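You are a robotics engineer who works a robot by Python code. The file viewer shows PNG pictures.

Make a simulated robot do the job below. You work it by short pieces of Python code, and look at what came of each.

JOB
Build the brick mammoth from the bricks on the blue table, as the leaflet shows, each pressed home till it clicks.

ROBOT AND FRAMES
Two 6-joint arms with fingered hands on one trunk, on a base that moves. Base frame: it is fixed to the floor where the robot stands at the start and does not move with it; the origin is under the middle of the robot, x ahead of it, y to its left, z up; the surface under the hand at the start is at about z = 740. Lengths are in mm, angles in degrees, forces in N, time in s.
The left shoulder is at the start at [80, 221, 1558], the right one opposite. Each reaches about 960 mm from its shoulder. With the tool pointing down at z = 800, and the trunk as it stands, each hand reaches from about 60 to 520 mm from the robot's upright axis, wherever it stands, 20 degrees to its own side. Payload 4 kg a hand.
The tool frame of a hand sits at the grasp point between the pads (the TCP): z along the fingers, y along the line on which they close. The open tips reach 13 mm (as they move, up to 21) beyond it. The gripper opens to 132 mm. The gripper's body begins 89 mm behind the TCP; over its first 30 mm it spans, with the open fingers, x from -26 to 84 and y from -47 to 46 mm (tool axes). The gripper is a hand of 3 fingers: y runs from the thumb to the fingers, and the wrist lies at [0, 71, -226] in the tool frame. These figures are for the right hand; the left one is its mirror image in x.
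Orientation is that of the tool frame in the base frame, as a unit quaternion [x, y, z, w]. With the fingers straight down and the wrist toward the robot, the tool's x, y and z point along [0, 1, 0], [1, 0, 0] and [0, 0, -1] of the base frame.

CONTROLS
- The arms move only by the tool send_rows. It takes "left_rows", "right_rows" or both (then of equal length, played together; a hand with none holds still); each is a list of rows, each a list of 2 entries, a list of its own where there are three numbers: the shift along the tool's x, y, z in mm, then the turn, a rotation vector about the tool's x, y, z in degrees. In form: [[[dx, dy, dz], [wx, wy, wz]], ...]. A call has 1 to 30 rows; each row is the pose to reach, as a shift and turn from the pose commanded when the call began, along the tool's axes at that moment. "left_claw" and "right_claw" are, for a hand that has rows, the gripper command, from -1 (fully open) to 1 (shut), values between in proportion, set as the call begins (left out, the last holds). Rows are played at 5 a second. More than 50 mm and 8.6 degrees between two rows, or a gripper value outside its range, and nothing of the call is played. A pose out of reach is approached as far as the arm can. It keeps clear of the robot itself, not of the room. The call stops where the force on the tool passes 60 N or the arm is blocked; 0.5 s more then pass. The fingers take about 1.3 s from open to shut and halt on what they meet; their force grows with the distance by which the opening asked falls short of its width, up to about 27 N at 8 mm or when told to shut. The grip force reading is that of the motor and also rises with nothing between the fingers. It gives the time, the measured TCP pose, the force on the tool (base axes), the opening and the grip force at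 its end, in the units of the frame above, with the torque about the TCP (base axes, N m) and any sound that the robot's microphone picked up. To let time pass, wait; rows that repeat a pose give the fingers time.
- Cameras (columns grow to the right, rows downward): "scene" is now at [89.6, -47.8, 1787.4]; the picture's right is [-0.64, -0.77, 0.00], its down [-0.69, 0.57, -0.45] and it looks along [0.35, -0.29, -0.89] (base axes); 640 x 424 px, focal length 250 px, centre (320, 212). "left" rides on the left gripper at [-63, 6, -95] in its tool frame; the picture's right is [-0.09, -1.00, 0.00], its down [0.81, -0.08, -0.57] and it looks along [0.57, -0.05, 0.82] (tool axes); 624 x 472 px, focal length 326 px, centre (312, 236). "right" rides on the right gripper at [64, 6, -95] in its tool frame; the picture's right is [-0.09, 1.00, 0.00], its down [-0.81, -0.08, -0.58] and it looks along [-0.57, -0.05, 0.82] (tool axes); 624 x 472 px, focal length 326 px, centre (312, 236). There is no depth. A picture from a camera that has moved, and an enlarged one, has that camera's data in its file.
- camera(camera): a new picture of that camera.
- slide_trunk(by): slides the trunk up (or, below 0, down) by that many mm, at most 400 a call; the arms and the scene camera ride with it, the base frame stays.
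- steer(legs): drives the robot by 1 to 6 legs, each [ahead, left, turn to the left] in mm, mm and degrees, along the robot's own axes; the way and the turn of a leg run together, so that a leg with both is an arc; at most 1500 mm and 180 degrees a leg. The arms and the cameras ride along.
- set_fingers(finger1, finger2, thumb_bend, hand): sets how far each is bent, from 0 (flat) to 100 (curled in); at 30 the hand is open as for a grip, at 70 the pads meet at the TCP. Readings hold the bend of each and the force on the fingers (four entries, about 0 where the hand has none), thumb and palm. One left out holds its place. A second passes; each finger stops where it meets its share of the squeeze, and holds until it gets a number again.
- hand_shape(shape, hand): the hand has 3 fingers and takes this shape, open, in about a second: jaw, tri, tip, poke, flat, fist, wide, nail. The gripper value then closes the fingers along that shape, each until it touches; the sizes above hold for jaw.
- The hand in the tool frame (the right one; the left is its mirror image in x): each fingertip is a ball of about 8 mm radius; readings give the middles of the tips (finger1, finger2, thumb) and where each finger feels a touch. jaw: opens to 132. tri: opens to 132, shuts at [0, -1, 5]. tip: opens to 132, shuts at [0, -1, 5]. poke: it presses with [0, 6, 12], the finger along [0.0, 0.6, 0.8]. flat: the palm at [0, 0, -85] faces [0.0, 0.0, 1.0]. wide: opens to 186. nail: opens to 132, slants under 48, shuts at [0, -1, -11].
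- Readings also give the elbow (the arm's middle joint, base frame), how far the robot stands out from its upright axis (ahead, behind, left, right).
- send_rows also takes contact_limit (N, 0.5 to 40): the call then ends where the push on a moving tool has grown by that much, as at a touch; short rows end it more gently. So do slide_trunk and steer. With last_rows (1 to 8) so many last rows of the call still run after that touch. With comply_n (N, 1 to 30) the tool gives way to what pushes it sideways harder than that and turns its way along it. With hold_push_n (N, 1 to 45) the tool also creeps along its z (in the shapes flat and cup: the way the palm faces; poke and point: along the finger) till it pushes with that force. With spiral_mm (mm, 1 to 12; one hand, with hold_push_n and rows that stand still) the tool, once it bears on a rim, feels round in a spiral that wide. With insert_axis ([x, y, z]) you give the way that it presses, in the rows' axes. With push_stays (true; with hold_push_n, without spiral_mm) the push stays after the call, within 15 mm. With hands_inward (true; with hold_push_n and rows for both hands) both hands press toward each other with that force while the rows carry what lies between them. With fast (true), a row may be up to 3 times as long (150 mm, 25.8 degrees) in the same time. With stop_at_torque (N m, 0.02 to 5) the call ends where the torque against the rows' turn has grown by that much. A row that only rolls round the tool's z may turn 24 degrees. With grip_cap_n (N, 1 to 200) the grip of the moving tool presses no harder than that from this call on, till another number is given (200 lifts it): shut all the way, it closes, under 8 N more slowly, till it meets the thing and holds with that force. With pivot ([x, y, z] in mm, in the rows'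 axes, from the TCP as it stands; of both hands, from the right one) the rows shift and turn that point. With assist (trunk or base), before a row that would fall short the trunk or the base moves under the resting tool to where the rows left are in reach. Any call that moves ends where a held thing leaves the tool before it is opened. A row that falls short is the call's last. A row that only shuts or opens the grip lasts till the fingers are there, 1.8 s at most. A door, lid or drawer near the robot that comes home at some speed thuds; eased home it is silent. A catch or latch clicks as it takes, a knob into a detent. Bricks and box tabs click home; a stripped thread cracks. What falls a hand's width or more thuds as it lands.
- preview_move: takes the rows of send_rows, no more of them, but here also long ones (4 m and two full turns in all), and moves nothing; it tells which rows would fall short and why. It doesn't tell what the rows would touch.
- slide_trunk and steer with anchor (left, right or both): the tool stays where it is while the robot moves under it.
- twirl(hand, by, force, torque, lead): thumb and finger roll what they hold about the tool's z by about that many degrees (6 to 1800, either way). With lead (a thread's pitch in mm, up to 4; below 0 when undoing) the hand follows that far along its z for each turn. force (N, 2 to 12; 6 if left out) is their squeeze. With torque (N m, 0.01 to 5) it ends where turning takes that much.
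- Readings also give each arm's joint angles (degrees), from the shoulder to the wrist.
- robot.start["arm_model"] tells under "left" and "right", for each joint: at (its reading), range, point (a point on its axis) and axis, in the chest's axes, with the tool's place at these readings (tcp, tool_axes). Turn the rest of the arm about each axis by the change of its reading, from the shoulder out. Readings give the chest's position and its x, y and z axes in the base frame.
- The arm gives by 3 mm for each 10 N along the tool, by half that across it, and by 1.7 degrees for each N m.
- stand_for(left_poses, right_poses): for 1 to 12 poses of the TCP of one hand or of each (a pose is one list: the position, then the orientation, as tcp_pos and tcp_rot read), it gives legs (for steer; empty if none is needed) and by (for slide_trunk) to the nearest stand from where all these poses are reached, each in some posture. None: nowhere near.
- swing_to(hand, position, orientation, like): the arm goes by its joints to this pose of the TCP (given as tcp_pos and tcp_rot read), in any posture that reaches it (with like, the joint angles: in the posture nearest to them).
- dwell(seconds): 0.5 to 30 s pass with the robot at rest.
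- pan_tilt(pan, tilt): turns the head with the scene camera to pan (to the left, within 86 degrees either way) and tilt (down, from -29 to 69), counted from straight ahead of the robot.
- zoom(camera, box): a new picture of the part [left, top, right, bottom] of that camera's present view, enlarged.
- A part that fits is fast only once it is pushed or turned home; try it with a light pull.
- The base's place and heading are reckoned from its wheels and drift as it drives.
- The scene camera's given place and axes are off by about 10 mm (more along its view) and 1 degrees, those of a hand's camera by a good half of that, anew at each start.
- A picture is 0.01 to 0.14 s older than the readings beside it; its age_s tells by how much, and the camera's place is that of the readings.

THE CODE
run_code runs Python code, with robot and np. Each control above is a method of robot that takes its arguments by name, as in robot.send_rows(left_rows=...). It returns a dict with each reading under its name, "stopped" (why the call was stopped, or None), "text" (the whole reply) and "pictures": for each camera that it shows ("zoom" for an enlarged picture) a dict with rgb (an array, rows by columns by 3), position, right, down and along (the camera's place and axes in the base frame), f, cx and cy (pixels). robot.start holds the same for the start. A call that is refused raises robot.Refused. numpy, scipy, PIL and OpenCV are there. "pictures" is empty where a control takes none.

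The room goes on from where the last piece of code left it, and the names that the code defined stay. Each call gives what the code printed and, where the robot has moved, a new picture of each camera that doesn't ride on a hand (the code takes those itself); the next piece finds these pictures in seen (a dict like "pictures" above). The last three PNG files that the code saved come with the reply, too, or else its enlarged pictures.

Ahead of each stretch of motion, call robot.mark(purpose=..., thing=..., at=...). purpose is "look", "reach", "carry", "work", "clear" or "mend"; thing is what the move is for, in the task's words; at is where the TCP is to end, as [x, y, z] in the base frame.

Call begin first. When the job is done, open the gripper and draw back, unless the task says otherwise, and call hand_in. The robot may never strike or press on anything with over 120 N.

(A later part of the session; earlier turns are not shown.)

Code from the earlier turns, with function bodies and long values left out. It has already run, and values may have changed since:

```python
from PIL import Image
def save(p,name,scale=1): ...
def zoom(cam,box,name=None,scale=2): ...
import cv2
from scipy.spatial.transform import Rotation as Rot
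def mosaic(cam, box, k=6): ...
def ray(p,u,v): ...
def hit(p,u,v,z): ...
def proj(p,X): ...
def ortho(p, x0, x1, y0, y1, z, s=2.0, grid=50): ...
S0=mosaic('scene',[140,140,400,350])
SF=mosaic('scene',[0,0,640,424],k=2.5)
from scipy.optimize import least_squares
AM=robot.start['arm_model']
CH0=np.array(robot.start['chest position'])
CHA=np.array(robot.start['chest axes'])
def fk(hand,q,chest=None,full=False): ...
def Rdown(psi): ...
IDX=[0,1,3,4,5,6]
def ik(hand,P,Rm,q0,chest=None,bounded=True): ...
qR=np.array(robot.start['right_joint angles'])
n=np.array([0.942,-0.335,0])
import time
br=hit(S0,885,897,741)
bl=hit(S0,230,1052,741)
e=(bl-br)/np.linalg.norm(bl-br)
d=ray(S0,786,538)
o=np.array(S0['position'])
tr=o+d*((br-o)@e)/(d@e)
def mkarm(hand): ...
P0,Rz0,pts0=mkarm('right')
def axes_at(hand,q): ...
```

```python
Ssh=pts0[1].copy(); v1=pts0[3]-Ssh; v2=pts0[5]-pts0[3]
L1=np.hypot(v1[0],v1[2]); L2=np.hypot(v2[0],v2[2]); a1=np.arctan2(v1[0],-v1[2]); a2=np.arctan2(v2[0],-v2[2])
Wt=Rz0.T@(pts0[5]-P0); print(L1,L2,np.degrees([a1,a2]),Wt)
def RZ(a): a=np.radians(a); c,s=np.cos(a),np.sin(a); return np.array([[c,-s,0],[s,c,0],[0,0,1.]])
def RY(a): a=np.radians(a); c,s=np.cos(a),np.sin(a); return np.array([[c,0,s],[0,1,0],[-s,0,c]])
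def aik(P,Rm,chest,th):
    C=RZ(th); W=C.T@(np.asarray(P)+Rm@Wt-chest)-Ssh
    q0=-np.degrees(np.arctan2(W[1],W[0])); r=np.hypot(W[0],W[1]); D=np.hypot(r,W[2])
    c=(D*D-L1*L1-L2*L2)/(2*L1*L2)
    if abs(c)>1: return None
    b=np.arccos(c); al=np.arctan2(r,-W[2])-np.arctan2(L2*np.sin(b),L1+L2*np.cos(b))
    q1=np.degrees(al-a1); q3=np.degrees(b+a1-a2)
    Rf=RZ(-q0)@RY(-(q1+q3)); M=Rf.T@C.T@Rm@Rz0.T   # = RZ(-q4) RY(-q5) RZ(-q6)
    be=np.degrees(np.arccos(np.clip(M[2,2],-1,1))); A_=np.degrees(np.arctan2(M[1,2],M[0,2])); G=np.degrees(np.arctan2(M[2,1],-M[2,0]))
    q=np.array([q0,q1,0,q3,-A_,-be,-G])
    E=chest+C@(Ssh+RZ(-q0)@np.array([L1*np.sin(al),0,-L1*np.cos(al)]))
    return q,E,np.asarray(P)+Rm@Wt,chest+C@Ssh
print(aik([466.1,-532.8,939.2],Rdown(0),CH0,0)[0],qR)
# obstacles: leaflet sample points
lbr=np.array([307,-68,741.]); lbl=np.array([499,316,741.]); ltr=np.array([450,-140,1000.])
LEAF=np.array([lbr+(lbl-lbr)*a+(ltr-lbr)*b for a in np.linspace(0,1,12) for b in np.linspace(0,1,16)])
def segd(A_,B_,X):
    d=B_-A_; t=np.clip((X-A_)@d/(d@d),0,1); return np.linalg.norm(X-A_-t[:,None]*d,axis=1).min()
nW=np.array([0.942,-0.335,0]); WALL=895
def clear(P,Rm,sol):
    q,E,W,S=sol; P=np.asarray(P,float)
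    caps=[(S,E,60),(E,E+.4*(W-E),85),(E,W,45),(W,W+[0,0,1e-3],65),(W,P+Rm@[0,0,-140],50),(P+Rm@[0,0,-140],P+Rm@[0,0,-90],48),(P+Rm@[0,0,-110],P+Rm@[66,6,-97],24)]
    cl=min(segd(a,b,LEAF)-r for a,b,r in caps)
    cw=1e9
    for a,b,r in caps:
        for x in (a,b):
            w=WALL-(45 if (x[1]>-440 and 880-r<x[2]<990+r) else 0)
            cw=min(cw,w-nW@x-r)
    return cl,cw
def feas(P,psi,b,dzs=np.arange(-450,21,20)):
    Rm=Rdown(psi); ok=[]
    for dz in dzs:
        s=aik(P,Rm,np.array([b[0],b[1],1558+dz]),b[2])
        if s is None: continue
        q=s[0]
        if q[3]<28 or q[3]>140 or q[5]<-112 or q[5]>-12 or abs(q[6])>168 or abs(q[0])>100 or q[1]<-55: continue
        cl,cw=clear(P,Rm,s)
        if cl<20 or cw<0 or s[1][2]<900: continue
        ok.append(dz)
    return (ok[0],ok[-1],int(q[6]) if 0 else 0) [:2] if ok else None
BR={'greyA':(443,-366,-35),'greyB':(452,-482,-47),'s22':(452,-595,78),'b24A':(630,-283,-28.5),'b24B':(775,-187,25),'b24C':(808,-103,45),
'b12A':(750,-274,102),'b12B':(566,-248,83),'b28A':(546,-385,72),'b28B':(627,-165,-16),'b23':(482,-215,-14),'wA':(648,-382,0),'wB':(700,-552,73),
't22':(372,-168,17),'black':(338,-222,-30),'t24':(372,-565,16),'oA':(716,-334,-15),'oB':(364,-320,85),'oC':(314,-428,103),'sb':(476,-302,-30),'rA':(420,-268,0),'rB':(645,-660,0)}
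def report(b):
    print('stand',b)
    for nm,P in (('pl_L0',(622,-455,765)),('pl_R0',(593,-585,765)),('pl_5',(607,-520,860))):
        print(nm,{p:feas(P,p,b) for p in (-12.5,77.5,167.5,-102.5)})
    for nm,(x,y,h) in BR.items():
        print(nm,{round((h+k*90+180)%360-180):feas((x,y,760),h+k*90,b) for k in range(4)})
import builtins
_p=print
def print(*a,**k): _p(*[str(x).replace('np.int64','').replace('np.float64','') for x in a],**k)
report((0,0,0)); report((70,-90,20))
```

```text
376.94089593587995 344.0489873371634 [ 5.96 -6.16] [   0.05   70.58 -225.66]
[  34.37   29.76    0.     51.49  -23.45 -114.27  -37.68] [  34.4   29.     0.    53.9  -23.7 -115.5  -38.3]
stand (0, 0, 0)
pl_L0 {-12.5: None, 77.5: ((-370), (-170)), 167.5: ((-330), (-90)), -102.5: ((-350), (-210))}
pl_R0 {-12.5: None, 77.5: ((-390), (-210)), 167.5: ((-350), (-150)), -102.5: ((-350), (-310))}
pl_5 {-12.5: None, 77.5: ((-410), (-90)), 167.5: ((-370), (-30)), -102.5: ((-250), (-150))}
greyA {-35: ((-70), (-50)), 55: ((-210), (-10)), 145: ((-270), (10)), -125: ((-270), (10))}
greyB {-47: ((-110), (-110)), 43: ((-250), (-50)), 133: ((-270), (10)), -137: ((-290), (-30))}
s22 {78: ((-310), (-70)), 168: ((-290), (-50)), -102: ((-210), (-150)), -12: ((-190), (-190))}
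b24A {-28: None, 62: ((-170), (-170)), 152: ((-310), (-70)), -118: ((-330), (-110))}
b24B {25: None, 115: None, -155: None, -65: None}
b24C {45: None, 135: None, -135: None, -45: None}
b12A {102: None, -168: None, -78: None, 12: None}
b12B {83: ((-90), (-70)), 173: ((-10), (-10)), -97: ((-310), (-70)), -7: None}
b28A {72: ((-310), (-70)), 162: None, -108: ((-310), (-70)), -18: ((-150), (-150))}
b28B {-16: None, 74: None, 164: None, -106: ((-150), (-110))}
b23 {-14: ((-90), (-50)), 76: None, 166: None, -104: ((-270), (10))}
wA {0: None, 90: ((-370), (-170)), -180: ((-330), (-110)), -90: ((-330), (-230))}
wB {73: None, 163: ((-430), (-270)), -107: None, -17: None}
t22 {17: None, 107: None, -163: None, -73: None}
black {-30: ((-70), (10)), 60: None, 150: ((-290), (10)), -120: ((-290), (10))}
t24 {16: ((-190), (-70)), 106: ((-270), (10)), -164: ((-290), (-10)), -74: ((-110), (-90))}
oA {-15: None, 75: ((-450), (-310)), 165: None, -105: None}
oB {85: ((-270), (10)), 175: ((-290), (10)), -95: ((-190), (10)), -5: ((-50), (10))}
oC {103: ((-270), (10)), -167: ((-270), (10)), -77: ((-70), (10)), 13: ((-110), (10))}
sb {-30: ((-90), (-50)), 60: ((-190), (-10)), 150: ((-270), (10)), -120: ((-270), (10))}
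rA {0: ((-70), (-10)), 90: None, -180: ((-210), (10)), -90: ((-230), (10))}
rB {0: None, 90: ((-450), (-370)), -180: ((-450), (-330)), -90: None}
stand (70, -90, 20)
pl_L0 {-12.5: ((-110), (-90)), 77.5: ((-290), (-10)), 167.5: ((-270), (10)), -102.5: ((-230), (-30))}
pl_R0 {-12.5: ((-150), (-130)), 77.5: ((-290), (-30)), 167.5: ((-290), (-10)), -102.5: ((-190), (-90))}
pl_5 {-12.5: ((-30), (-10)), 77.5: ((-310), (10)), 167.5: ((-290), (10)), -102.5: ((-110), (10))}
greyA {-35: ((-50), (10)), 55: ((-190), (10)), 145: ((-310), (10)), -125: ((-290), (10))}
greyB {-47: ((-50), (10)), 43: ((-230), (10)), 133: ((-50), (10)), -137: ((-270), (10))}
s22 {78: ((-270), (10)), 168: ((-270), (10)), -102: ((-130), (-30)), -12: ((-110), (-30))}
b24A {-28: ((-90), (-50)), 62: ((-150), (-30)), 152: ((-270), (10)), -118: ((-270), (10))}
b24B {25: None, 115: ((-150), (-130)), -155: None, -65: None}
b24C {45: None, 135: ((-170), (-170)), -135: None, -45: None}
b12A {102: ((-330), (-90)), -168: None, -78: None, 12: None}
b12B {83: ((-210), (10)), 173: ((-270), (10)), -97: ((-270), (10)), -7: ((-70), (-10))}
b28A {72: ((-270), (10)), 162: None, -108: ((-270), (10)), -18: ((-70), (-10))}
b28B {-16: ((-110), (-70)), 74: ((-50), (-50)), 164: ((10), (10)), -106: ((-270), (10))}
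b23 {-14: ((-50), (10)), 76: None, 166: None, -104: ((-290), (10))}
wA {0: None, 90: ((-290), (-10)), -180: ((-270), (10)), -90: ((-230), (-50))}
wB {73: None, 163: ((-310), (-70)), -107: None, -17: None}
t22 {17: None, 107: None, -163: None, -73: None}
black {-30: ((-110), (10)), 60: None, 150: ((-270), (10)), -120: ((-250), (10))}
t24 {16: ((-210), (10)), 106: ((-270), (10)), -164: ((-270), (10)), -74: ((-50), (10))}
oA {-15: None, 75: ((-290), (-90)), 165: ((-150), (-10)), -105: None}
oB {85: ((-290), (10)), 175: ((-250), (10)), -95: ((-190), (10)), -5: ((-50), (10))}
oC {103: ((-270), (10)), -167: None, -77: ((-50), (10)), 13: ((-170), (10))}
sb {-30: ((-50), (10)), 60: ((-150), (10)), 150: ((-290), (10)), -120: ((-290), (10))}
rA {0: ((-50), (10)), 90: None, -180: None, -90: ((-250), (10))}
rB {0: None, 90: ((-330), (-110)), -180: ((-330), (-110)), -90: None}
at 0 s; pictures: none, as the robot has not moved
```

```python
def margin(P,psi,b,dz,lw=1):
    Rm=Rdown(psi); s=aik(P,Rm,np.array([b[0],b[1],1558+dz]),b[2])
    if s is None: return -50,None
    q=s[0]; cl,cw=clear(P,Rm,s)
    ms=dict(el=(q[3]-22)/1.5,elx=147-q[3],p=(q[5]+115)*2,ps=-q[5]-8,w=172-abs(q[6]),y=107-abs(q[0]),sh=q[1]+66,leaf=cl/4*lw+(0 if lw else 99),E=(s[1][2]-880)/5)
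    k=min(ms,key=ms.get); return ms[k],k
def best(P,psi,b,dzs,lw=1):
    r=[margin(P,psi,b,dz,lw)+(dz,) for dz in dzs]; return max(r,key=lambda x:x[0])
req=[('greyA',(-125,55)),('greyB',(-137,43)),('s22',(-12,)),('b24B',(115,)),('b24C',(135,)),('b12A',(102,-168)),('b28A',(72,-108)),('b28B',(-106,)),('b12B',(-97,)),('b23',(-104,)),
('wA',(-90,-180)),('wB',(163,)),('t22',(-163,)),('b24A',(152,-28)),('oA',(165,)),('oB',(-95,)),('oC',(-77,)),('sb',(-30,)),('t24',(-164,)),('black',(150,-30)),('rB',(-180,))]
def legclear(b):
    r=RZ(b[2]).T@np.array([175-b[0],-495-b[1],0]); d=np.maximum(np.abs(r[:2])-[250-110,235-110],0); return np.linalg.norm(d)-110-25
res=[]
dzs=np.arange(-300,11,20)
for th in (-10,0,10,20,30):
  for nb in (70,100,130):
    for l in (-20,-60,-100,-140):
        b=(0.942*nb+0.335*l,-0.335*nb+0.942*l,th)
        if legclear(b)<30: continue
        ms={}
        for nm,ps in req:
            x,y,h=BR[nm]; ms[nm]=max([best((x,y,760),p,b,dzs,0 if nm=='t22' else 1) for p in ps],key=lambda x:x[0])
        ms['plL']=best((622,-455,800),167.5,b,dzs)
        w=sorted(ms.items(),key=lambda x:x[1][0])[:4]
        res.append((w[0][1][0],th,nb,l,round(legclear(b)),[(k,round(v[0]),v[1],int(v[2])) for k,v in w]))
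for r in sorted(res,key=lambda x:-x[0])[:25]: print(r[1:])
```

```text
(20, 130, -100, 105, [('plL', 8, 'w', 0), ('b24C', 9, 'leaf', -180), ('b24B', 12, 'leaf', -140), ('t24', 12, 'y', -240)])
(10, 130, -20, 176, [('b24C', 8, 'leaf', -160), ('b24B', 11, 'el', -120), ('oA', 12, 'ps', -20), ('b28B', 16, 'el', 0)])
(20, 130, -60, 136, [('t24', 8, 'y', -260), ('b24C', 9, 'el', -140), ('b24B', 10, 'el', -100), ('oA', 15, 'ps', -20)])
(10, 100, -20, 191, [('b24C', 5, 'el', -180), ('b24B', 7, 'el', -140), ('oA', 9, 'w', -40), ('b28B', 15, 'leaf', -20)])
(20, 100, -60, 155, [('b24C', 5, 'el', -160), ('b24B', 8, 'leaf', -140), ('oA', 11, 'w', -40), ('t24', 12, 'y', -240)])
(30, 70, -140, 112, [('b24C', 5, 'el', -220), ('plL', 7, 'w', 0), ('b24B', 8, 'leaf', -180), ('t24', 9, 'y', -240)])
(20, 70, -60, 174, [('b24C', 5, 'leaf', -200), ('b24B', 7, 'leaf', -160), ('oA', 10, 'el', -40), ('b28B', 15, 'el', -20)])
(20, 100, -100, 124, [('b24C', 5, 'el', -200), ('plL', 8, 'w', 0), ('b24B', 10, 'leaf', -160), ('wB', 13, 'w', -80)])
(10, 130, -60, 142, [('b24C', 5, 'leaf', -200), ('b24B', 8, 'leaf', -160), ('plL', 11, 'w', 0), ('b12A', 14, 'leaf', -140)])
(10, 100, -60, 156, [('b24C', 4, 'el', -220), ('b24B', 7, 'leaf', -180), ('plL', 11, 'w', 0), ('b12A', 13, 'w', -100)])
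(30, 70, -100, 138, [('t24', 4, 'y', -280), ('b24C', 6, 'el', -180), ('b24B', 9, 'el', -140), ('oA', 13, 'w', -40)])
(20, 130, -20, 167, [('t24', 4, 'y', -280), ('oA', 4, 'w', 0), ('b24C', 10, 'leaf', -120), ('b24B', 11, 'el', -80)])
(30, 100, -140, 89, [('t24', 4, 'y', -280), ('b24C', 6, 'leaf', -200), ('plL', 7, 'w', 0), ('b24B', 9, 'leaf', -160)])
(20, 100, -20, 186, [('oA', 4, 'ps', 0), ('b24C', 8, 'leaf', -140), ('t24', 8, 'y', -260), ('b24B', 9, 'el', -100)])
(20, 70, -100, 143, [('b24C', 3, 'leaf', -240), ('b24B', 5, 'el', -180), ('plL', 9, 'w', 0), ('wB', 11, 'w', -100)])
(10, 70, -20, 206, [('b24C', 2, 'leaf', -220), ('b24B', 5, 'leaf', -180), ('oA', 7, 'w', -60), ('t22', 8, 'w', 0)])
(0, 130, -20, 173, [('b24C', 2, 'el', -200), ('b24B', 7, 'el', -160), ('oA', 14, 'w', -60), ('plL', 14, 'w', 0)])
(0, 100, -20, 183, [('b24C', 2, 'el', -240), ('b24B', 5, 'leaf', -200), ('oA', 11, 'w', -80), ('wB', 12, 'w', -140)])
(10, 70, -60, 171, [('b24C', 1, 'leaf', -260), ('b24B', 4, 'el', -200), ('wB', 11, 'el', -120), ('plL', 12, 'w', 0)])
(0, 130, -60, 135, [('b24C', 1, 'leaf', -260), ('plL', 3, 'w', 0), ('b24B', 8, 'leaf', -200), ('wB', 9, 'w', -80)])
(30, 70, -60, 164, [('t24', 0, 'y', -300), ('oA', 3, 'w', -20), ('b24C', 5, 'leaf', -160), ('oC', 10, 'y', -40)])
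(30, 100, -100, 115, [('t24', 0, 'y', -300), ('b24C', 8, 'leaf', -160), ('oC', 11, 'y', -40), ('b24B', 12, 'el', -120)])
(10, 100, -100, 122, [('plL', -1, 'w', 0), ('b24C', -1, 'leaf', -280), ('b24B', 6, 'leaf', -220), ('wB', 6, 'w', -80)])
(30, 130, -140, 66, [('t24', -1, 'y', -300), ('plL', 7, 'w', 0), ('b24C', 7, 'leaf', -180), ('b24B', 11, 'leaf', -140)])
(-10, 130, -20, 156, [('b24C', -1, 'leaf', -280), ('b24B', 5, 'leaf', -220), ('plL', 9, 'w', 0), ('wB', 10, 'w', -120)])
at 0 s; pictures: none, as the robot has not moved
```

```python
a=zoom('right',[150,90,280,188]); b=zoom('right',[260,130,364,208]); c=zoom('right',[380,110,510,208]); d=zoom('right',[230,0,360,98])
Image.fromarray(np.vstack([np.hstack([a['rgb'],b['rgb']]),np.hstack([c['rgb'],d['rgb']])]).astype(np.uint8)).save('a.png')
print([(p['f'],p['cx'],p['cy']) for p in (a,b,c,d)])
print(robot.camera(camera='right')['pictures']['right']['right'].tolist(), robot.start['right_tcp_rot'])
print(robot.camera(camera='right').keys())
```

```text
[(1566.1, 777.6, 701.6), (1957.7, 312.0, 638.0), (1566.1, -326.4, 605.6), (1566.1, 393.6, 1132.8)]
[0.9957, -0.093, -0.0018] [0.707, 0.708, 0.0, -0.001]
dict_keys(['stopped', 'text', 'taken', 'pictures'])
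at 0 s; pictures: a.png
```

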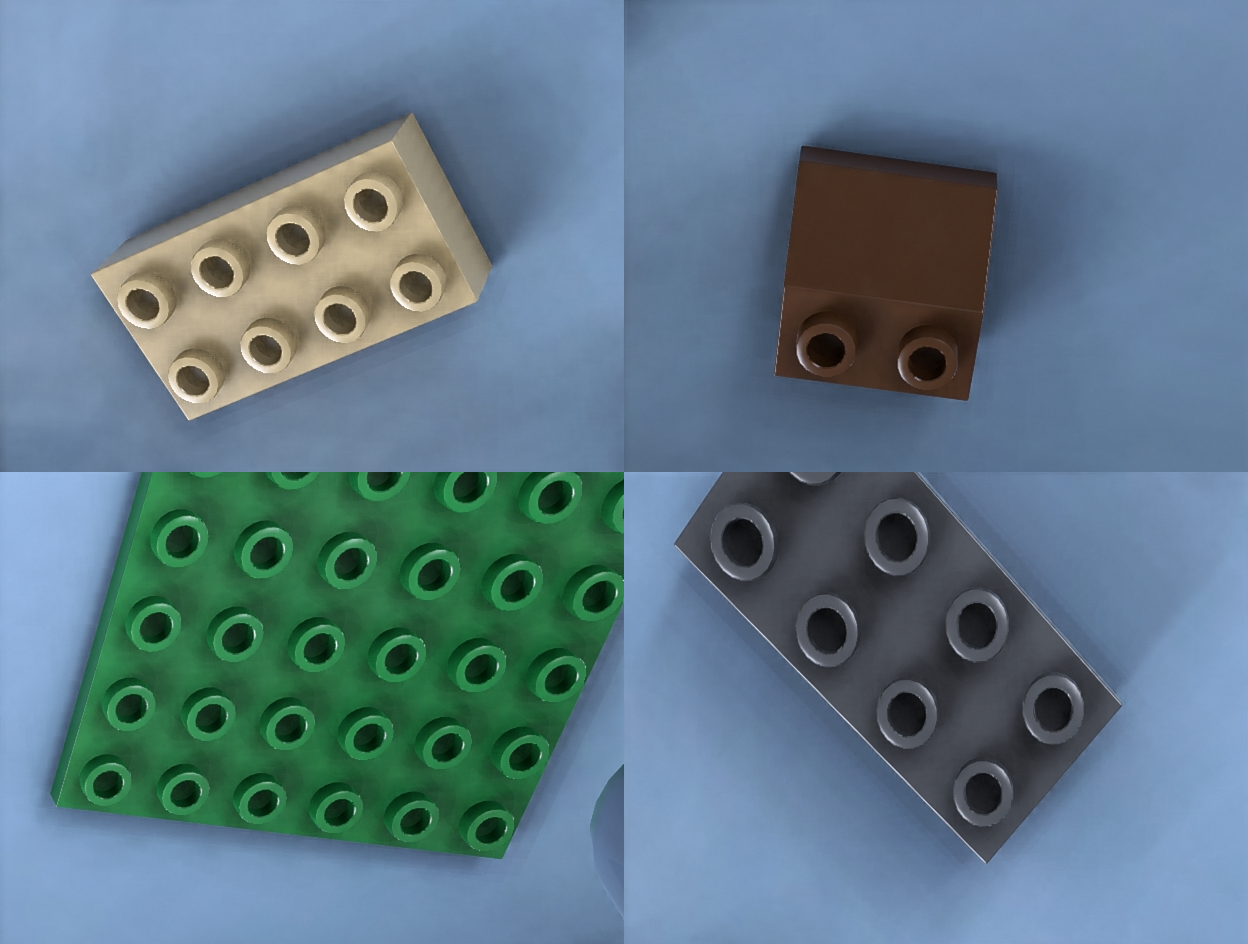

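```python
from scipy.ndimage import map_coordinates
DIM=dict(p=16.,h=19.2,hs=4.0,ro=4.7,ri=2.9,gap=0.1,lip=4.0,hp=6.4,flat=16.)
def bmodel(kind,nu,nv,D=None,step=1.5):
    """points, tangents, class. origin bottom centre; slope falls toward +X"""
    D=D or DIM; p=D['p']; h=D['hp'] if kind=='plate' else D['h']; a=nu*p/2-D['gap']; b=nv*p/2-D['gap']
    P=[];T=[];K=[]
    def line(A_,B_,k,n):
        A_=np.array(A_,float);B_=np.array(B_,float); t=(np.arange(n)+.5)/n
        P.append(A_+t[:,None]*(B_-A_)); T.append(np.tile((B_-A_)/np.linalg.norm(B_-A_),(n,1))); K.append(np.full(n,k))
    def circ(x,y,z,r,k,n):
        t=(np.arange(n)+.5)/n*2*np.pi
        P.append(np.c_[x+r*np.cos(t),y+r*np.sin(t),np.full(n,z)]); T.append(np.c_[-np.sin(t),np.cos(t),np.zeros(n)]); K.append(np.full(n,k))
    studs=[((i-(nu-1)/2)*p,(j-(nv-1)/2)*p) for i in range(nu) for j in range(nv) if not(kind=='slope' and i>0)]
    for x,y in studs: circ(x,y,h+D['hs'],D['ri'],0,16); circ(x,y,h+D['hs'],D['ro'],1,16)
    na=int(nu*16/step); nb=int(nv*16/step); nh=int(19/step) if kind!='plate' else 3
    if kind=='round':
        circ(0,0,h,a,2,32); circ(0,0,0,a,3,32)
    elif kind=='slope':
        xf=-nu*p/2+D['flat']; l=D['lip']
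        line([-a,-b,h],[-a,b,h],2,nb); line([xf,-b,h],[xf,b,h],2,nb); line([a,-b,l],[a,b,l],2,nb)
        for s in (-1,1):
            line([-a,s*b,h],[xf,s*b,h],2,na//2); line([xf,s*b,h],[a,s*b,l],2,na//2+3); line([-a,s*b,0],[a,s*b,0],3,na); line([s*a,-b,0],[s*a,b,0],3,nb)
            line([-a,s*b,0],[-a,s*b,h],4,nh); line([a,s*b,0],[a,s*b,l],4,2)
    else:
        for s in (-1,1):
            for z,k in ((h,2),(0,3)): line([-a,s*b,z],[a,s*b,z],k,na); line([s*a,-b,z],[s*a,b,z],k,nb)
            for s2 in (-1,1): line([s*a,s2*b,0],[s*a,s2*b,h],4,nh)
    planes=[([1,0,0],a),([-1,0,0],a),([0,1,0],b),([0,-1,0],b),([0,0,1],h),([0,0,-1],0)]
    if kind=='slope':
        nn=np.array([h-D['lip'],0,a-xf]); nn/=np.linalg.norm(nn); planes.append((nn,nn@[xf,0,h]))
    if kind=='round': planes=[([np.cos(t),np.sin(t),0],a) for t in np.arange(16)*np.pi/8]+planes[4:]
    return dict(P=np.vstack(P),T=np.vstack(T),K=np.concatenate(K),solids=[(np.array([x[0] for x in planes],float),np.array([x[1] for x in planes],float))],
                studs=np.array([[x,y,h] for x,y in studs]),a=a,b=b,h=h,kind=kind,nu=nu,nv=nv)
def blocked(P,o,solids,eps=0.25):
    out=np.zeros(len(P),bool); d=o-P
    for N,c in solids:
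        num=(c-eps)-P@N.T; den=d@N.T
        with np.errstate(divide='ignore',invalid='ignore'): t=num/den
        t0=np.where(den<0,t,-1e9).max(1).clip(0); t1=np.where(den>0,t,1e9).min(1).clip(None,1)
        out|=(t0<t1)&~((np.abs(den)<1e-12)&(num<0)).any(1)
    return out
def studblock(P,o,studs):
    out=np.zeros(len(P),bool); d=o-P
    for s in studs:
        for z in (0.3,DIM['hs']/2,DIM['hs']-0.1):
            t=(s[2]+z-P[:,2])/d[:,2]; X=P+t[:,None]*d
            out|=(t>1e-3)&(np.hypot(X[:,0]-s[0],X[:,1]-s[1])<DIM['ro']+0.3)
    return out
def visible(M,Rm,t,pic,occ=None):
    o=Rm.T@(np.array(pic['position'])-t)
    v=~blocked(M['P'],o,M['solids'])&~studblock(M['P'],o,M['studs'])
    W=M['P']@Rm.T+t
    if occ is not None: v&=~occ(W,np.array(pic['position']))
    uv=proj(pic,W); H_,W_=pic['rgb'].shape[:2]
    return v&(uv[:,0]>6)&(uv[:,0]<W_-6)&(uv[:,1]>6)&(uv[:,1]<H_-6)&((W-pic['position'])@np.array(pic['along'])>10)
def prep(pic,sig):
    key=('b',sig)
    if key not in pic: pic[key]=cv2.GaussianBlur(np.log(pic['rgb'].astype(np.float32)+25),(0,0),sig)
    return pic[key]
def edges(pic,W,Tw,K,rng):
    """search along normals within rng mm; returns edge points (px), normals, strength, px per mm"""
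    uv=proj(pic,W); tg=proj(pic,W+0.05*Tw)-uv; ln=np.linalg.norm(tg,axis=1); tg/=np.maximum(ln,1e-9)[:,None]; nr=np.c_[-tg[:,1],tg[:,0]]
    sc=pic['f']/((W-pic['position'])@np.array(pic['along'])); m=np.median(sc)
    im=prep(pic,float(np.clip(round(m*0.12*2)/2,0.7,2)))
    n=max(3,int(rng*m*2)); s=np.linspace(-1,1,2*n+1)*max(rng*m,1.5); ds=s[1]-s[0]
    prof=0
    for k in (-1,0,1):
        X=(uv+tg*k*0.25*m)[:,None,:]+nr[:,None,:]*s[None,:,None]-0.5
        prof=prof+cv2.remap(im,X[...,0].astype(np.float32),X[...,1].astype(np.float32),cv2.INTER_LINEAR,borderMode=cv2.BORDER_REPLICATE)/3
    g=np.gradient(prof,axis=1)/ds*m; G=np.linalg.norm(g,axis=2)
    # inner ring: dark inside
    sgn=np.sign(((proj(pic,W+0.05*np.cross(Tw,[0,0,1.]))-uv)*nr).sum(1))
    G=np.where((K==0)[:,None],np.clip(g.mean(2)*sgn[:,None]*1.7,0,None),G)
    G2=G*np.exp(-0.5*(s/s[-1])**2)[None]
    j=G2[:,1:-1].argmax(1)+1; i=np.arange(len(j)); a_,b_,c_=G[i,j-1],G[i,j],G[i,j+1]
    ok=(b_>=a_)&(b_>=c_)&(ln>0.05*m*0.15); off=np.where(ok,0.5*(a_-c_)/np.minimum(a_-2*b_+c_,-1e-9),0)
    return uv+nr*(s[j]+off*ds)[:,None],nr,np.where(ok,b_,0),sc
KW=np.array([1.,0.8,1.,0.4,0.7])
def fitpose(M,Rm,t,pic,free='xyzw',occ=None,rngs=(2,1.5,1,0.7,0.5,0.4,0.4),prior=None):
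    ix=['xyzabw'.index(c) for c in free]; Rm=Rm.copy(); t=np.array(t,float)
    for rng in rngs:
        v=visible(M,Rm,t,pic,occ); P=M['P'][v]; K=M['K'][v]
        if v.sum()<10: return Rm,t,dict(n=0,rms=9,inl=0)
        E,nr,st,sc=edges(pic,P@Rm.T+t,M['T'][v]@Rm.T,K,rng)
        w0=np.clip(st/0.35,0,1)*KW[K]; cen=P.mean(0)
        def res(x):
            R2=Rot.from_rotvec(x[3:]).as_matrix()@Rm; t2=t+x[:3]+Rm@cen-R2@cen
            return ((proj(pic,P@R2.T+t2)-E)*nr).sum(1)/sc,R2,t2
        x=np.zeros(6)
        for it in range(4):
            r=res(x)[0]; J=np.stack([(res(x+np.eye(6)[k]*e_)[0]-r)/e_ for k,e_ in [(k,1e-2 if k<3 else 1e-4) for k in ix]],1)
            c=max(rng*0.6,0.25); w=w0/(1+(r/c*2)**2)
            Hs=J.T@(J*w[:,None]); x[ix]-=np.linalg.solve(Hs+1e-6*np.eye(len(ix)),J.T@(w*r))
        r,Rm,t=res(x)
    good=(np.abs(r)<0.25)&(w0>0.15)
    return Rm,t,dict(n=int(v.sum()),inl=round(good.mean(),2),rms=round(float(np.sqrt((r[good]**2).mean())),3),P=P,E=E,nr=nr,w=w,sc=sc,K=K,v=v,r=r)
def search(M,x,y,z,yaw,pic,dxy=20,dyaw=10,occ=None,s=2.):
    """coarse search by oriented gradient along the model's top edges"""
    best=(-1,)
    lev=[M['h']+DIM['hs'],M['h']]; R_=max(M['a'],M['b'])*1.2+dxy+12
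    Gs=[]
    for zl in lev:
        im=ortho(pic,x-R_,x+R_,y-R_,y+R_,z+zl,s*2,grid=0); im=cv2.resize(im,None,fx=.5,fy=.5,interpolation=cv2.INTER_AREA)
        valid=cv2.erode((im.sum(2)>0).astype(np.uint8),np.ones((7,7),np.uint8))
        im=cv2.GaussianBlur(np.log(im.astype(np.float32)+25),(0,0),0.9)
        Gs.append((-cv2.Sobel(im,cv2.CV_32F,0,1)/8*s*valid[...,None],-cv2.Sobel(im,cv2.CV_32F,1,0)/8*s*valid[...,None]))
    sh=np.arange(-int(dxy*s),int(dxy*s)+1); N=len(sh)
    for a in yaw+np.arange(-dyaw,dyaw+.1,1.5):
        Rm=RZ(a); acc=np.zeros((N,N),np.float32)
        for li,ks in ((0,(0,1)),(1,(2,))):
            sel=np.isin(M['K'],ks)&(np.abs(M['P'][:,2]-lev[li])<.01); P=M['P'][sel]@Rm.T; Nn=np.cross(M['T'][sel]@Rm.T,[0,0,1.]); K=M['K'][sel]
            st_=max(1,len(P)//400); gx,gy=Gs[li]
            for p_,n_,k in list(zip(P,Nn,K))[::st_ if st_%2 or st_==1 else st_+1]:
                r0=int(round((R_-p_[0])*s-.5))+sh[0]; c0=int(round((R_-p_[1])*s-.5))+sh[0]
                if r0<0 or c0<0 or r0+N>gx.shape[0] or c0+N>gx.shape[1]: continue
                g=gx[r0:r0+N,c0:c0+N]*n_[0]+gy[r0:r0+N,c0:c0+N]*n_[1]
                acc+=np.clip(g.mean(2)*1.5,-.3,.3) if k==0 else np.clip(np.abs(g).max(2),0,.3)*(0.5 if k==1 else 1)
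        i,j=np.unravel_index(acc.argmax(),acc.shape)
        if acc[i,j]>best[0]: best=(acc[i,j],x-sh[i]/s,y-sh[j]/s,a)
    return RZ(best[3]),np.array([best[1],best[2],z])
def overlay(pic,items,pad=30,size=620,occ=None):
    im=pic['rgb'].astype(np.uint8); U=[]
    for M,Rm,t in items:
        v=visible(M,Rm,t,pic,occ); U.append(proj(pic,M['P'][v]@Rm.T+t))
    A_=np.vstack(U); l,t_=np.maximum(A_.min(0)-pad,0).astype(int); r,b=(A_.max(0)+pad).astype(int)
    im=im[t_:b,l:r]; k=size/max(im.shape[:2]); im=cv2.resize(im,None,fx=k,fy=k,interpolation=cv2.INTER_CUBIC if k>1 else cv2.INTER_AREA)
    im=(255*(im/255.)**0.75).astype(np.uint8)
    for u,col in zip(U,[(255,0,0),(255,255,0),(0,255,255),(255,0,255)]*9):
        for p_ in (u-[l,t_])*k-.5: cv2.circle(im,(int(p_[0]*16),int(p_[1]*16)),14,col,-1,cv2.LINE_AA,4)
    return im
def tile(ims,name='a.png'):
    H_=max(i.shape[0] for i in ims); Image.fromarray(np.hstack([np.pad(i,((0,H_-i.shape[0]),(0,4),(0,0))) for i in ims]).astype(np.uint8)).save(name)
def yawof(Rm): return np.degrees(np.arctan2(Rm[1,0],Rm[0,0]))
t0=time.time(); R5=mosaic('right',[100,0,624,260],k=5); print(time.time()-t0)
out=[]; F0={}
for nm,M,g in (('t24',bmodel('brick',4,2),(372,-565,16)),('s22',bmodel('slope',2,2),(452,-595,78)),('plate',bmodel('plate',12,6),(607,-526,-103))):
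    t0=time.time()
    Rm,t=search(M,g[0],g[1],740,g[2],R5,dxy=10,dyaw=6); Rm,t,inf=fitpose(M,Rm,t,R5)
    print(nm,t,yawof(Rm),{k:inf[k] for k in ('n','inl','rms')},time.time()-t0); out.append(overlay(R5,[(M,Rm,t)],size=560)); F0[nm]=(M,Rm,t,inf)
tile(out)
```

```text
27.791093111038208
t24 [ 370.41 -565.55  733.93] 16.957211299195983 {'n': 482, 'inl': (0.79), 'rms': 0.106} 0.7625432014465332
s22 [ 450.6  -603.27  731.31] 76.49044332944547 {'n': 221, 'inl': (0.75), 'rms': 0.108} 0.22178387641906738
plate [ 603.47 -532.16  734.86] -102.41706543355038 {'n': 2146, 'inl': (0.79), 'rms': 0.1} 1.684112548828125
at 0 s; pictures: a.png
```

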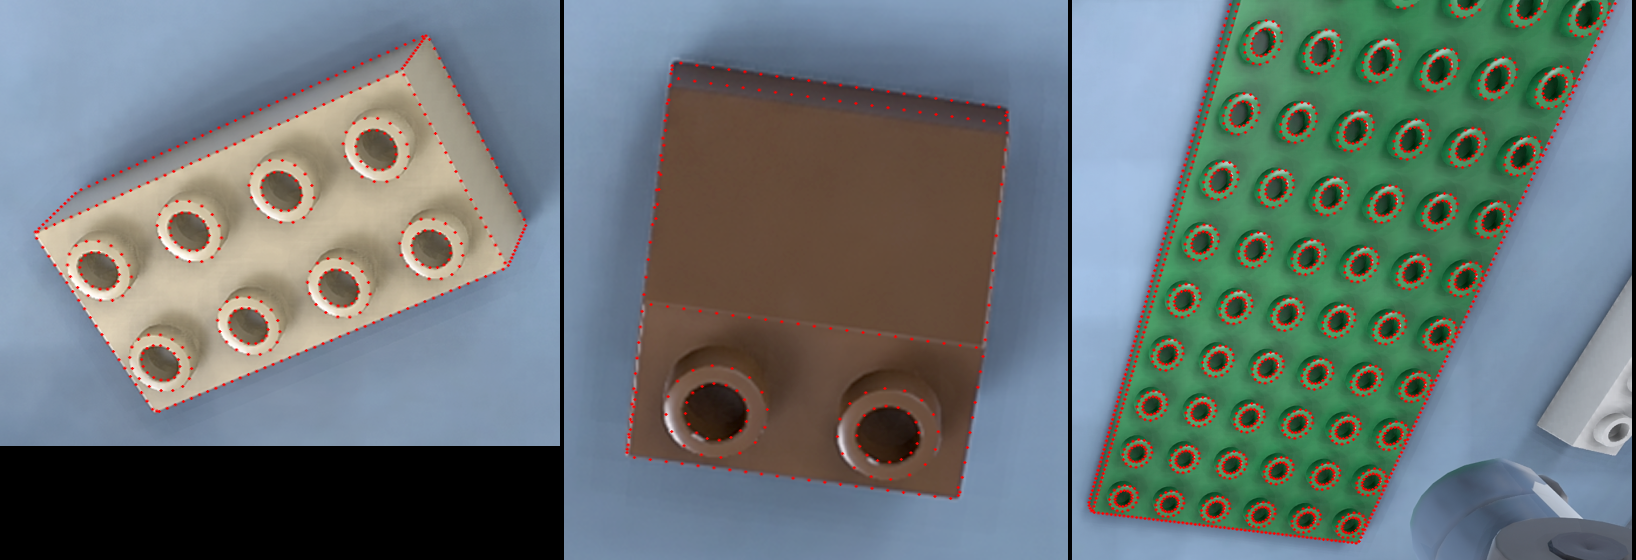

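```python
def fitdims(obs,keys,iters=3,rng=0.6):
    # obs: list of [kind,nu,nv,Rm,t,pic,occ]
    for it in range(iters):
        data=[]
        for o in obs:
            M=bmodel(*o[:3]); Rm,t,inf=fitpose(M,o[3],o[4],o[5],free='xyzabw',occ=o[6],rngs=(rng,rng)); o[3],o[4]=Rm,t; data.append(inf)
        def f(x):
            D=dict(DIM); D.update({k:DIM[k]+x[i] for i,k in enumerate(keys)}); r=[]
            for j,(o,inf) in enumerate(zip(obs,data)):
                y=x[len(keys)+6*j:][:6]; P=bmodel(*o[:3],D=D)['P'][inf['v']]
                r.append(((proj(o[5],P@(Rot.from_rotvec(y[3:]/100).as_matrix()@o[3]).T+o[4]+y[:3])-inf['E'])*inf['nr']).sum(1)/inf['sc']*np.sqrt(inf['w']))
            return np.concatenate(r+[x[:len(keys)]*0.05])
        s=least_squares(f,np.zeros(len(keys)+6*len(obs)),diff_step=None,x_scale=1.0)
        for i,k in enumerate(keys): DIM[k]+=s.x[i]
        print({k:round(DIM[k],2) for k in keys},[d['rms'] for d in data],[d['inl'] for d in data])
    return obs
DIM['lip']=6.4
Mg=bmodel('brick',4,2); Rm,t=search(Mg,452,-484,734,-47,R5,dxy=6,dyaw=5); Rm,t,inf=fitpose(Mg,Rm,t,R5); print(t,yawof(Rm))
obs=[['brick',4,2,*F0['t24'][1:3],R5,None],['slope',2,2,*F0['s22'][1:3],R5,None],['plate',12,6,*F0['plate'][1:3],R5,None],['brick',4,2,Rm,t,R5,None]]
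obs=fitdims(obs,['h','hs','ro','ri','gap','lip','hp','flat'],4)
for o in obs: print(o[0],o[4],Rot.from_matrix(o[3]).as_euler('xyz',degrees=True),o[3][:,2]*57.3)
tile([overlay(R5,[(bmodel(*o[:3]),o[3],o[4])],size=560) for o in obs[:2]+obs[3:]])
```

```text
[ 452.53 -483.68  734.05] -48.79321821848157
{'h': (19.27), 'hs': (4.16), 'ro': (4.63), 'ri': (2.92), 'gap': (0.3), 'lip': (6.6), 'hp': (6.06), 'flat': (15.92)} [0.1, 0.1, 0.104, 0.084] [(0.88), (0.83), (0.89), (0.73)]
{'h': (19.23), 'hs': (4.14), 'ro': (4.62), 'ri': (2.92), 'gap': (0.34), 'lip': (6.55), 'hp': (6.21), 'flat': (16.0)} [0.062, 0.081, 0.052, 0.068] [(0.94), (0.86), (0.96), (0.76)]
{'h': (19.15), 'hs': (4.12), 'ro': (4.62), 'ri': (2.92), 'gap': (0.35), 'lip': (6.49), 'hp': (6.26), 'flat': (16.12)} [0.066, 0.097, 0.048, 0.068] [(0.95), (0.89), (0.96), (0.81)]
{'h': (19.15), 'hs': (4.12), 'ro': (4.62), 'ri': (2.92), 'gap': (0.36), 'lip': (6.48), 'hp': (6.28), 'flat': (16.26)} [0.067, 0.084, 0.048, 0.073] [(0.94), (0.89), (0.96), (0.81)]
brick [ 371.21 -564.86  736.19] [-0.25  0.16 16.9 ] [ 0.08  0.29 57.3 ]
slope [ 450.92 -601.61  735.05] [-0.24  0.61 76.6 ] [-0.09  0.65 57.3 ]
plate [ 603.49 -532.19  734.77] [  -0.09   -0.34 -102.55] [ 0.16  0.32 57.3 ]
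brick [ 452.28 -484.33  734.58] [ -1.67  -0.78 -48.8 ] [ 0.74  1.69 57.27]
at 0 s; pictures: a.png
```

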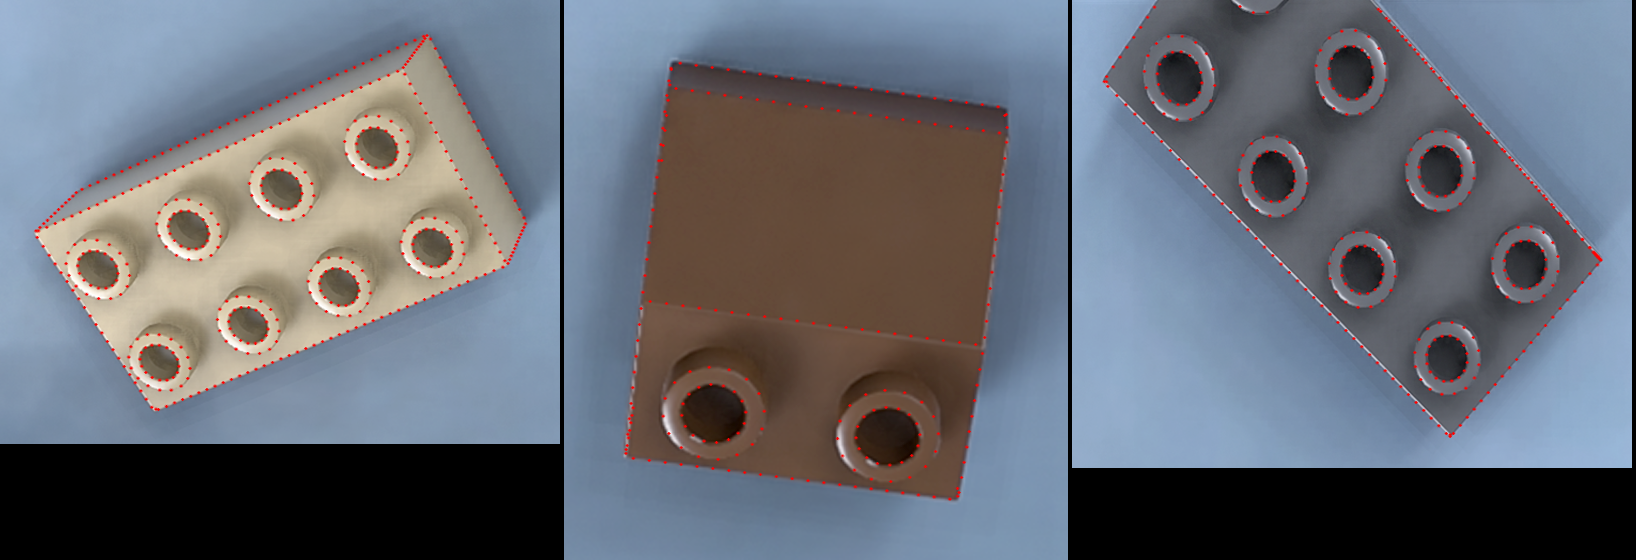

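```python
DIM.update(h=19.2,hs=4.1,ro=4.62,ri=2.92,gap=0.35,lip=6.4,hp=6.4,flat=16.0)
b=(96,-87,15)
def rng_(P,psi,b,lw=1,lim=3):
    ok=[int(dz) for dz in np.arange(-300,31,10) if margin(P,psi,b,dz,lw)[0]>lim]
    return (ok[0],ok[-1]) if ok else None
for nm,P in (('pl_L0',(618,-465,760)),('pl_L0h',(618,-465,830)),('pl_R0',(590,-595,760)),('pl_5',(603,-532,900))):
    print(nm,{p:rng_(P,p,b) for p in (-12.5,77.5,167.5,-102.5)})
for nm,(x,y,h) in BR.items():
    print(nm,{round((h+k*90+180)%360-180):(rng_((x,y,757),h+k*90,b),rng_((x,y,830),h+k*90,b)) for k in range(4)})
```

```text
pl_L0 {-12.5: (-110, -70), 77.5: (-290, 0), 167.5: (-280, 30), -102.5: (-250, -30)}
pl_L0h {-12.5: (-40, 0), 77.5: (-300, 30), 167.5: (-290, 30), -102.5: (-180, 30)}
pl_R0 {-12.5: (-150, -120), 77.5: (-300, -30), 167.5: (-290, 0), -102.5: (-210, -90)}
pl_5 {-12.5: (10, 30), 77.5: (-280, 30), 167.5: (-300, 30), -102.5: (-80, 30)}
greyA {-35: ((-60, 30), (10, 30)), 55: ((-210, 30), (-140, 30)), 145: ((-300, 30), (-250, 30)), -125: ((-300, 30), (-260, 30))}
greyB {-47: ((-70, 30), (10, 30)), 43: ((-250, 30), (-180, 30)), 133: ((-90, 30), (-10, 30)), -137: ((-280, 30), (-230, 30))}
s22 {78: ((-280, 30), (-280, 30)), 168: ((-280, 30), (-280, 30)), -102: ((-130, -20), (-60, 30)), -12: ((-120, -20), (-50, 30))}
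b24A {-28: ((-110, -40), (-40, 30)), 62: ((-180, -20), (-110, 30)), 152: ((-280, 30), (-280, 30)), -118: ((-280, 30), (-290, 30))}
b24B {25: (None, None), 115: ((-160, -120), (-160, -40)), -155: ((-300, -60), (-300, 10)), -65: ((-300, -160), (-240, -90))}
b24C {45: (None, None), 135: ((-180, -160), (-170, -90)), -135: ((-180, -120), (-190, -50)), -45: ((-300, -270), (-250, -200))}
b12A {102: ((-300, -90), (-300, -10)), -168: ((-300, -30), (-300, 30)), -78: ((-300, -120), (-230, -40)), 12: ((-180, -180), (-110, -110))}
b12B {83: ((-230, 30), (-150, 30)), 173: ((-290, 30), (-280, 30)), -97: ((-280, 30), (-270, 30)), -7: ((-80, 0), (0, 30))}
b28A {72: ((-280, 30), (-210, 30)), 162: (None, None), -108: ((-280, 30), (-210, 30)), -18: ((-70, 10), (0, 30))}
b28B {-16: ((-120, -50), (-50, 20)), 74: ((-60, -30), (-90, 30)), 164: ((-280, 30), (-190, 30)), -106: ((-290, 20), (-290, 30))}
b23 {-14: ((-80, 30), (0, 30)), 76: (None, None), 166: (None, (-290, 30)), -104: ((-290, 30), (-290, 30))}
wA {0: ((-110, -70), (-40, 0)), 90: ((-290, -10), (-300, 30)), -180: ((-280, 30), (-290, 30)), -90: ((-250, -30), (-170, 30))}
wB {73: ((-300, -110), (-300, -40)), 163: ((-300, -50), (-300, 20)), -107: ((-300, -150), (-250, -70)), -17: (None, None)}
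t22 {17: (None, None), 107: (None, (-110, 30)), -163: (None, (-230, 30)), -73: (None, (-260, 30))}
black {-30: ((-140, 30), (-70, 30)), 60: (None, (-30, 30)), 150: ((-300, 30), (-220, 30)), -120: ((-290, 30), (-210, 30))}
t24 {16: ((-230, 30), (-150, 30)), 106: ((-290, 30), (-290, 30)), -164: ((-280, 30), (-260, 30)), -74: ((-70, 20), (0, 30))}
oA {-15: ((-150, -140), (-80, -70)), 75: ((-300, -80), (-230, -10)), 165: ((-240, -10), (-170, 30)), -105: ((-300, -60), (-300, 10))}
oB {85: ((-300, 30), (-240, 30)), 175: ((-290, 30), (-210, 30)), -95: ((-210, 30), (-140, 30)), -5: ((-80, 30), (0, 30))}
oC {103: ((-300, 30), (-220, 30)), -167: ((-300, 30), (-250, 30)), -77: ((-70, 30), (0, 30)), 13: ((-190, 30), (-110, 30))}
sb {-30: ((-70, 30), (0, 30)), 60: ((-160, 30), (-90, 30)), 150: ((-300, 30), (-270, 30)), -120: ((-300, 30), (-290, 30))}
rA {0: ((-60, 30), (10, 30)), 90: (None, (-180, 30)), -180: ((-40, 20), (30, 30)), -90: ((-280, 30), (-210, 30))}
rB {0: ((-240, -230), (-170, -150)), 90: ((-300, -90), (-300, -20)), -180: ((-300, -90), (-300, -10)), -90: ((-250, -220), (-180, -150))}
at 0 s; pictures: none, as the robot has not moved
```

```python
ST=dict(robot.start); LOG=[]
def keep(r):
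    global ST
    ST={k:v for k,v in r.items() if k!='pictures'}; LOG.append(ST); return r
def tcp(hand='right'): return np.array(ST[hand+'_tcp_pos'],float),Rot.from_quat(ST[hand+'_tcp_rot']).as_matrix()
def psiof(Rm): return np.degrees(np.arctan2(Rm[1,1],Rm[0,1]))
def chest(): return np.array(ST['chest position'],float),np.degrees(np.arctan2(ST['chest axes'][0][1],ST['chest axes'][0][0]))
def unw(P,psi):
    c,th=chest(); S=c+RZ(th)@Ssh; s=aik(P,Rdown(psi),c,th)
    W=np.asarray(P)+Rdown(psi)@Wt; away=np.degrees(np.arctan2(W[1]-S[1],W[0]-S[0]))
    w=s[0][6] if s is not None else (away-psi+180)%360-180
    return psi+360*round((away-w-psi)/360)
def blend(V,rad,n=24):
    V=[np.array(v,float) for v in V]; out=[V[0]]
    ln=lambda d:max(np.linalg.norm(d[:3]),1e-6)
    for i in range(1,len(V)-1):
        a,b,c=V[i-1:i+2]; r=rad[i-1] if np.ndim(rad) else rad
        A_=b+(a-b)*min(r/ln(a-b),0.5 if i>1 else 1); C_=b+(c-b)*min(r/ln(c-b),0.5 if i<len(V)-2 else 1)
        out+=list(np.linspace(out[-1],A_,n)[1:]); t=np.linspace(0,1,n)[1:,None]; out+=list((1-t)**2*A_+2*t*(1-t)*b+t*t*C_)
    out+=list(np.linspace(out[-1],V[-1],n)[1:]); return np.array(out)
def timing(cost,n=None,ramp=2.5):
    tot=cost[-1]; n=n or max(1,int(np.ceil(tot+min(ramp,tot)*0.8)))
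    k=np.arange(n)+.5; v=np.minimum(1,np.minimum(k+.4,n-k+.1)/ramp); return np.interp(np.cumsum(v)/v.sum()*tot,cost,np.arange(len(cost)))
def plan(way,hand='right',rad=50,vs=42,ws=8.0,n=None,Rend=None,tiltfix=True,start=None):
    """way: list of (x,y,z,psi unwrapped); returns poses"""
    P,Rm=start or tcp(hand); p0=psiof(Rm)
    if hand=='right': p0=unw(P,p0)
    way=[[*w[:3],p0 if w[3] is None else w[3]] for w in way]
    D=blend([[*P,p0]]+way,rad); seg=np.r_[0,np.cumsum(np.maximum(np.linalg.norm(np.diff(D[:,:3],axis=0),axis=1)/vs,np.abs(np.diff(D[:,3]))/ws))+1e-9*np.arange(len(D)-1)]
    fr=seg/seg[-1]; e0=Rot.from_matrix(Rm@Rdown(p0).T).as_rotvec(); e1=np.zeros(3) if Rend is None else Rot.from_matrix(Rend@Rdown(D[-1,3]).T).as_rotvec()
    Rs=[Rot.from_rotvec(e0*(1-f)+e1*f).as_matrix()@Rdown(d[3]) for d,f in zip(D,fr)]
    if hand=='right' and tiltfix:
        c,th=chest(); S=c+RZ(th)@Ssh; need=np.zeros(len(D)); axs=[]
        for i,(d,r) in enumerate(zip(D,Rs)):
            a=d[:3]-S; a[2]=0; a/=np.linalg.norm(a); ax=np.cross(a,[0,0,1.]); axs.append(ax)
            for tau in range(0,45):
                s=aik(d[:3],Rot.from_rotvec(ax*np.radians(tau)).as_matrix()@r,c,th)
                if s is not None and s[0][5]>-111.5 and s[0][3]>24: need[i]=tau; break
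        if need.max()>0:
            tau=np.array([(need*np.exp(-((seg-s_)/5)**2)).max() for s_ in seg]); tau*=np.clip(seg/2.,0,1)*np.clip((seg[-1]-seg)/2.,0,1)
            Rs=[Rot.from_rotvec(ax*np.radians(t_)).as_matrix()@r for ax,t_,r in zip(axs,tau,Rs)]
    RR=Rot.from_matrix(np.array(Rs)); ang=np.degrees((RR[1:]*RR[:-1].inv()).magnitude())
    cost=np.r_[0,np.cumsum(np.maximum(np.linalg.norm(np.diff(D[:,:3],axis=0),axis=1)/vs,ang/ws)+1e-9)]
    from scipy.spatial.transform import Slerp
    u=np.clip(timing(cost,n),0,len(D)-1); sl=Slerp(np.arange(len(D)),RR)
    return [(np.array([np.interp(x,np.arange(len(D)),D[:,k]) for k in range(3)]),sl(x).as_matrix()) for x in u]
def torows(poses,hand='right',ref=None):
    P,Rm=ref or tcp(hand)
    return [[(Rm.T@(p-P)).round(3).tolist(),np.degrees(Rot.from_matrix(Rm.T@r).as_rotvec()).round(3).tolist()] for p,r in poses]
def show(r=None):
    r=r or ST; P,Rm=np.array(r['right_tcp_pos']),Rot.from_quat(r['right_tcp_rot']).as_matrix()
    extra=[l for l in r['text'].split('\n') if not l.startswith(('left_','right_','t:','trunk','robot x','stands','chest','head'))]
    print('t',r['t'],'P',P,'psi %.2f'%psiof(Rm),'tilt',(Rm[:2,2]*57.3).round(2),'F',r['right_ft_force'],'Tq',r['right_wrist_torque'],'gap',r['right_finger_gap'],'grip',r['right_gripper_force'],'q',r['right_joint angles'],'chz',r['chest position'][2],'stop',r['stopped'],extra)
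def check(poses):
    c,th=chest(); Q=[];C=[]
    for p,r in poses:
        s=aik(p,r,c,th)
        if s is None: print('unreachable',p); continue
        Q.append(s[0]); C.append(clear(p,r,s))
    Q=np.array(Q); C=np.array(C); print(len(poses),'rows; q min',Q.min(0).round(),'max',Q.max(0).round(),'leaf,wall',C.min(0).round(),'max tilt %.0f'%max(np.degrees(np.arccos(-r[2,2])) for p,r in poses))
pr=plan([(263,-359,985,-140)]); check(pr)
pl=plan([(575,-20,1085,25),(440,250,1115,80),(290,400,1130,120)],'left',rad=150,n=len(pr))
rr,rl=torows(pr),torows(pl,'left')
print(robot.preview_move(left_rows=rl,right_rows=rr)['text'])
```

```text
22 rows; q min [  34.  -25.    0.   56.  -23. -115.  -36.] max [ 55.  27.   0. 122.  41. -99.  91.] leaf,wall [248. 156.] max tilt 26
left hand would fall short: row 1, 2, 3, 4, 5, 6, 7, 8, 9, 10, 11, 12, 13, 14, 15, 16, 17, 18, 19, 20, 21, 22 (row 1: joint 5 at its end (1 is at the shoulder); short by 3.0 mm and 1.0 degrees; no clear posture reaches the last pose from here; it does with the base -141.0 mm ahead and 141.0 to the left; it does with the tool turned by [29.0, -8.0, 0.0] degrees about the base axes; with assist the robot looks for a place from which the rows are in reach)
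right hand would fall short: row 2 (row 2: joint 5 at its end (1 is at the shoulder); short by 9.0 mm and 6.0 degrees; another posture of the arm reaches the last pose; with assist the robot looks for a place from which the rows are in reach)
left fingertips at the last pose, as now bent (base frame): [[260.0, 472.0, 1125.0], [239.0, 460.0, 1125.0], [324.0, 337.0, 1126.0]]
right fingertips at the last pose, as now bent (base frame): [[213.0, -414.0, 982.0], [198.0, -396.0, 982.0], [320.0, -309.0, 983.0]]
at 0 s; pictures: scene
```

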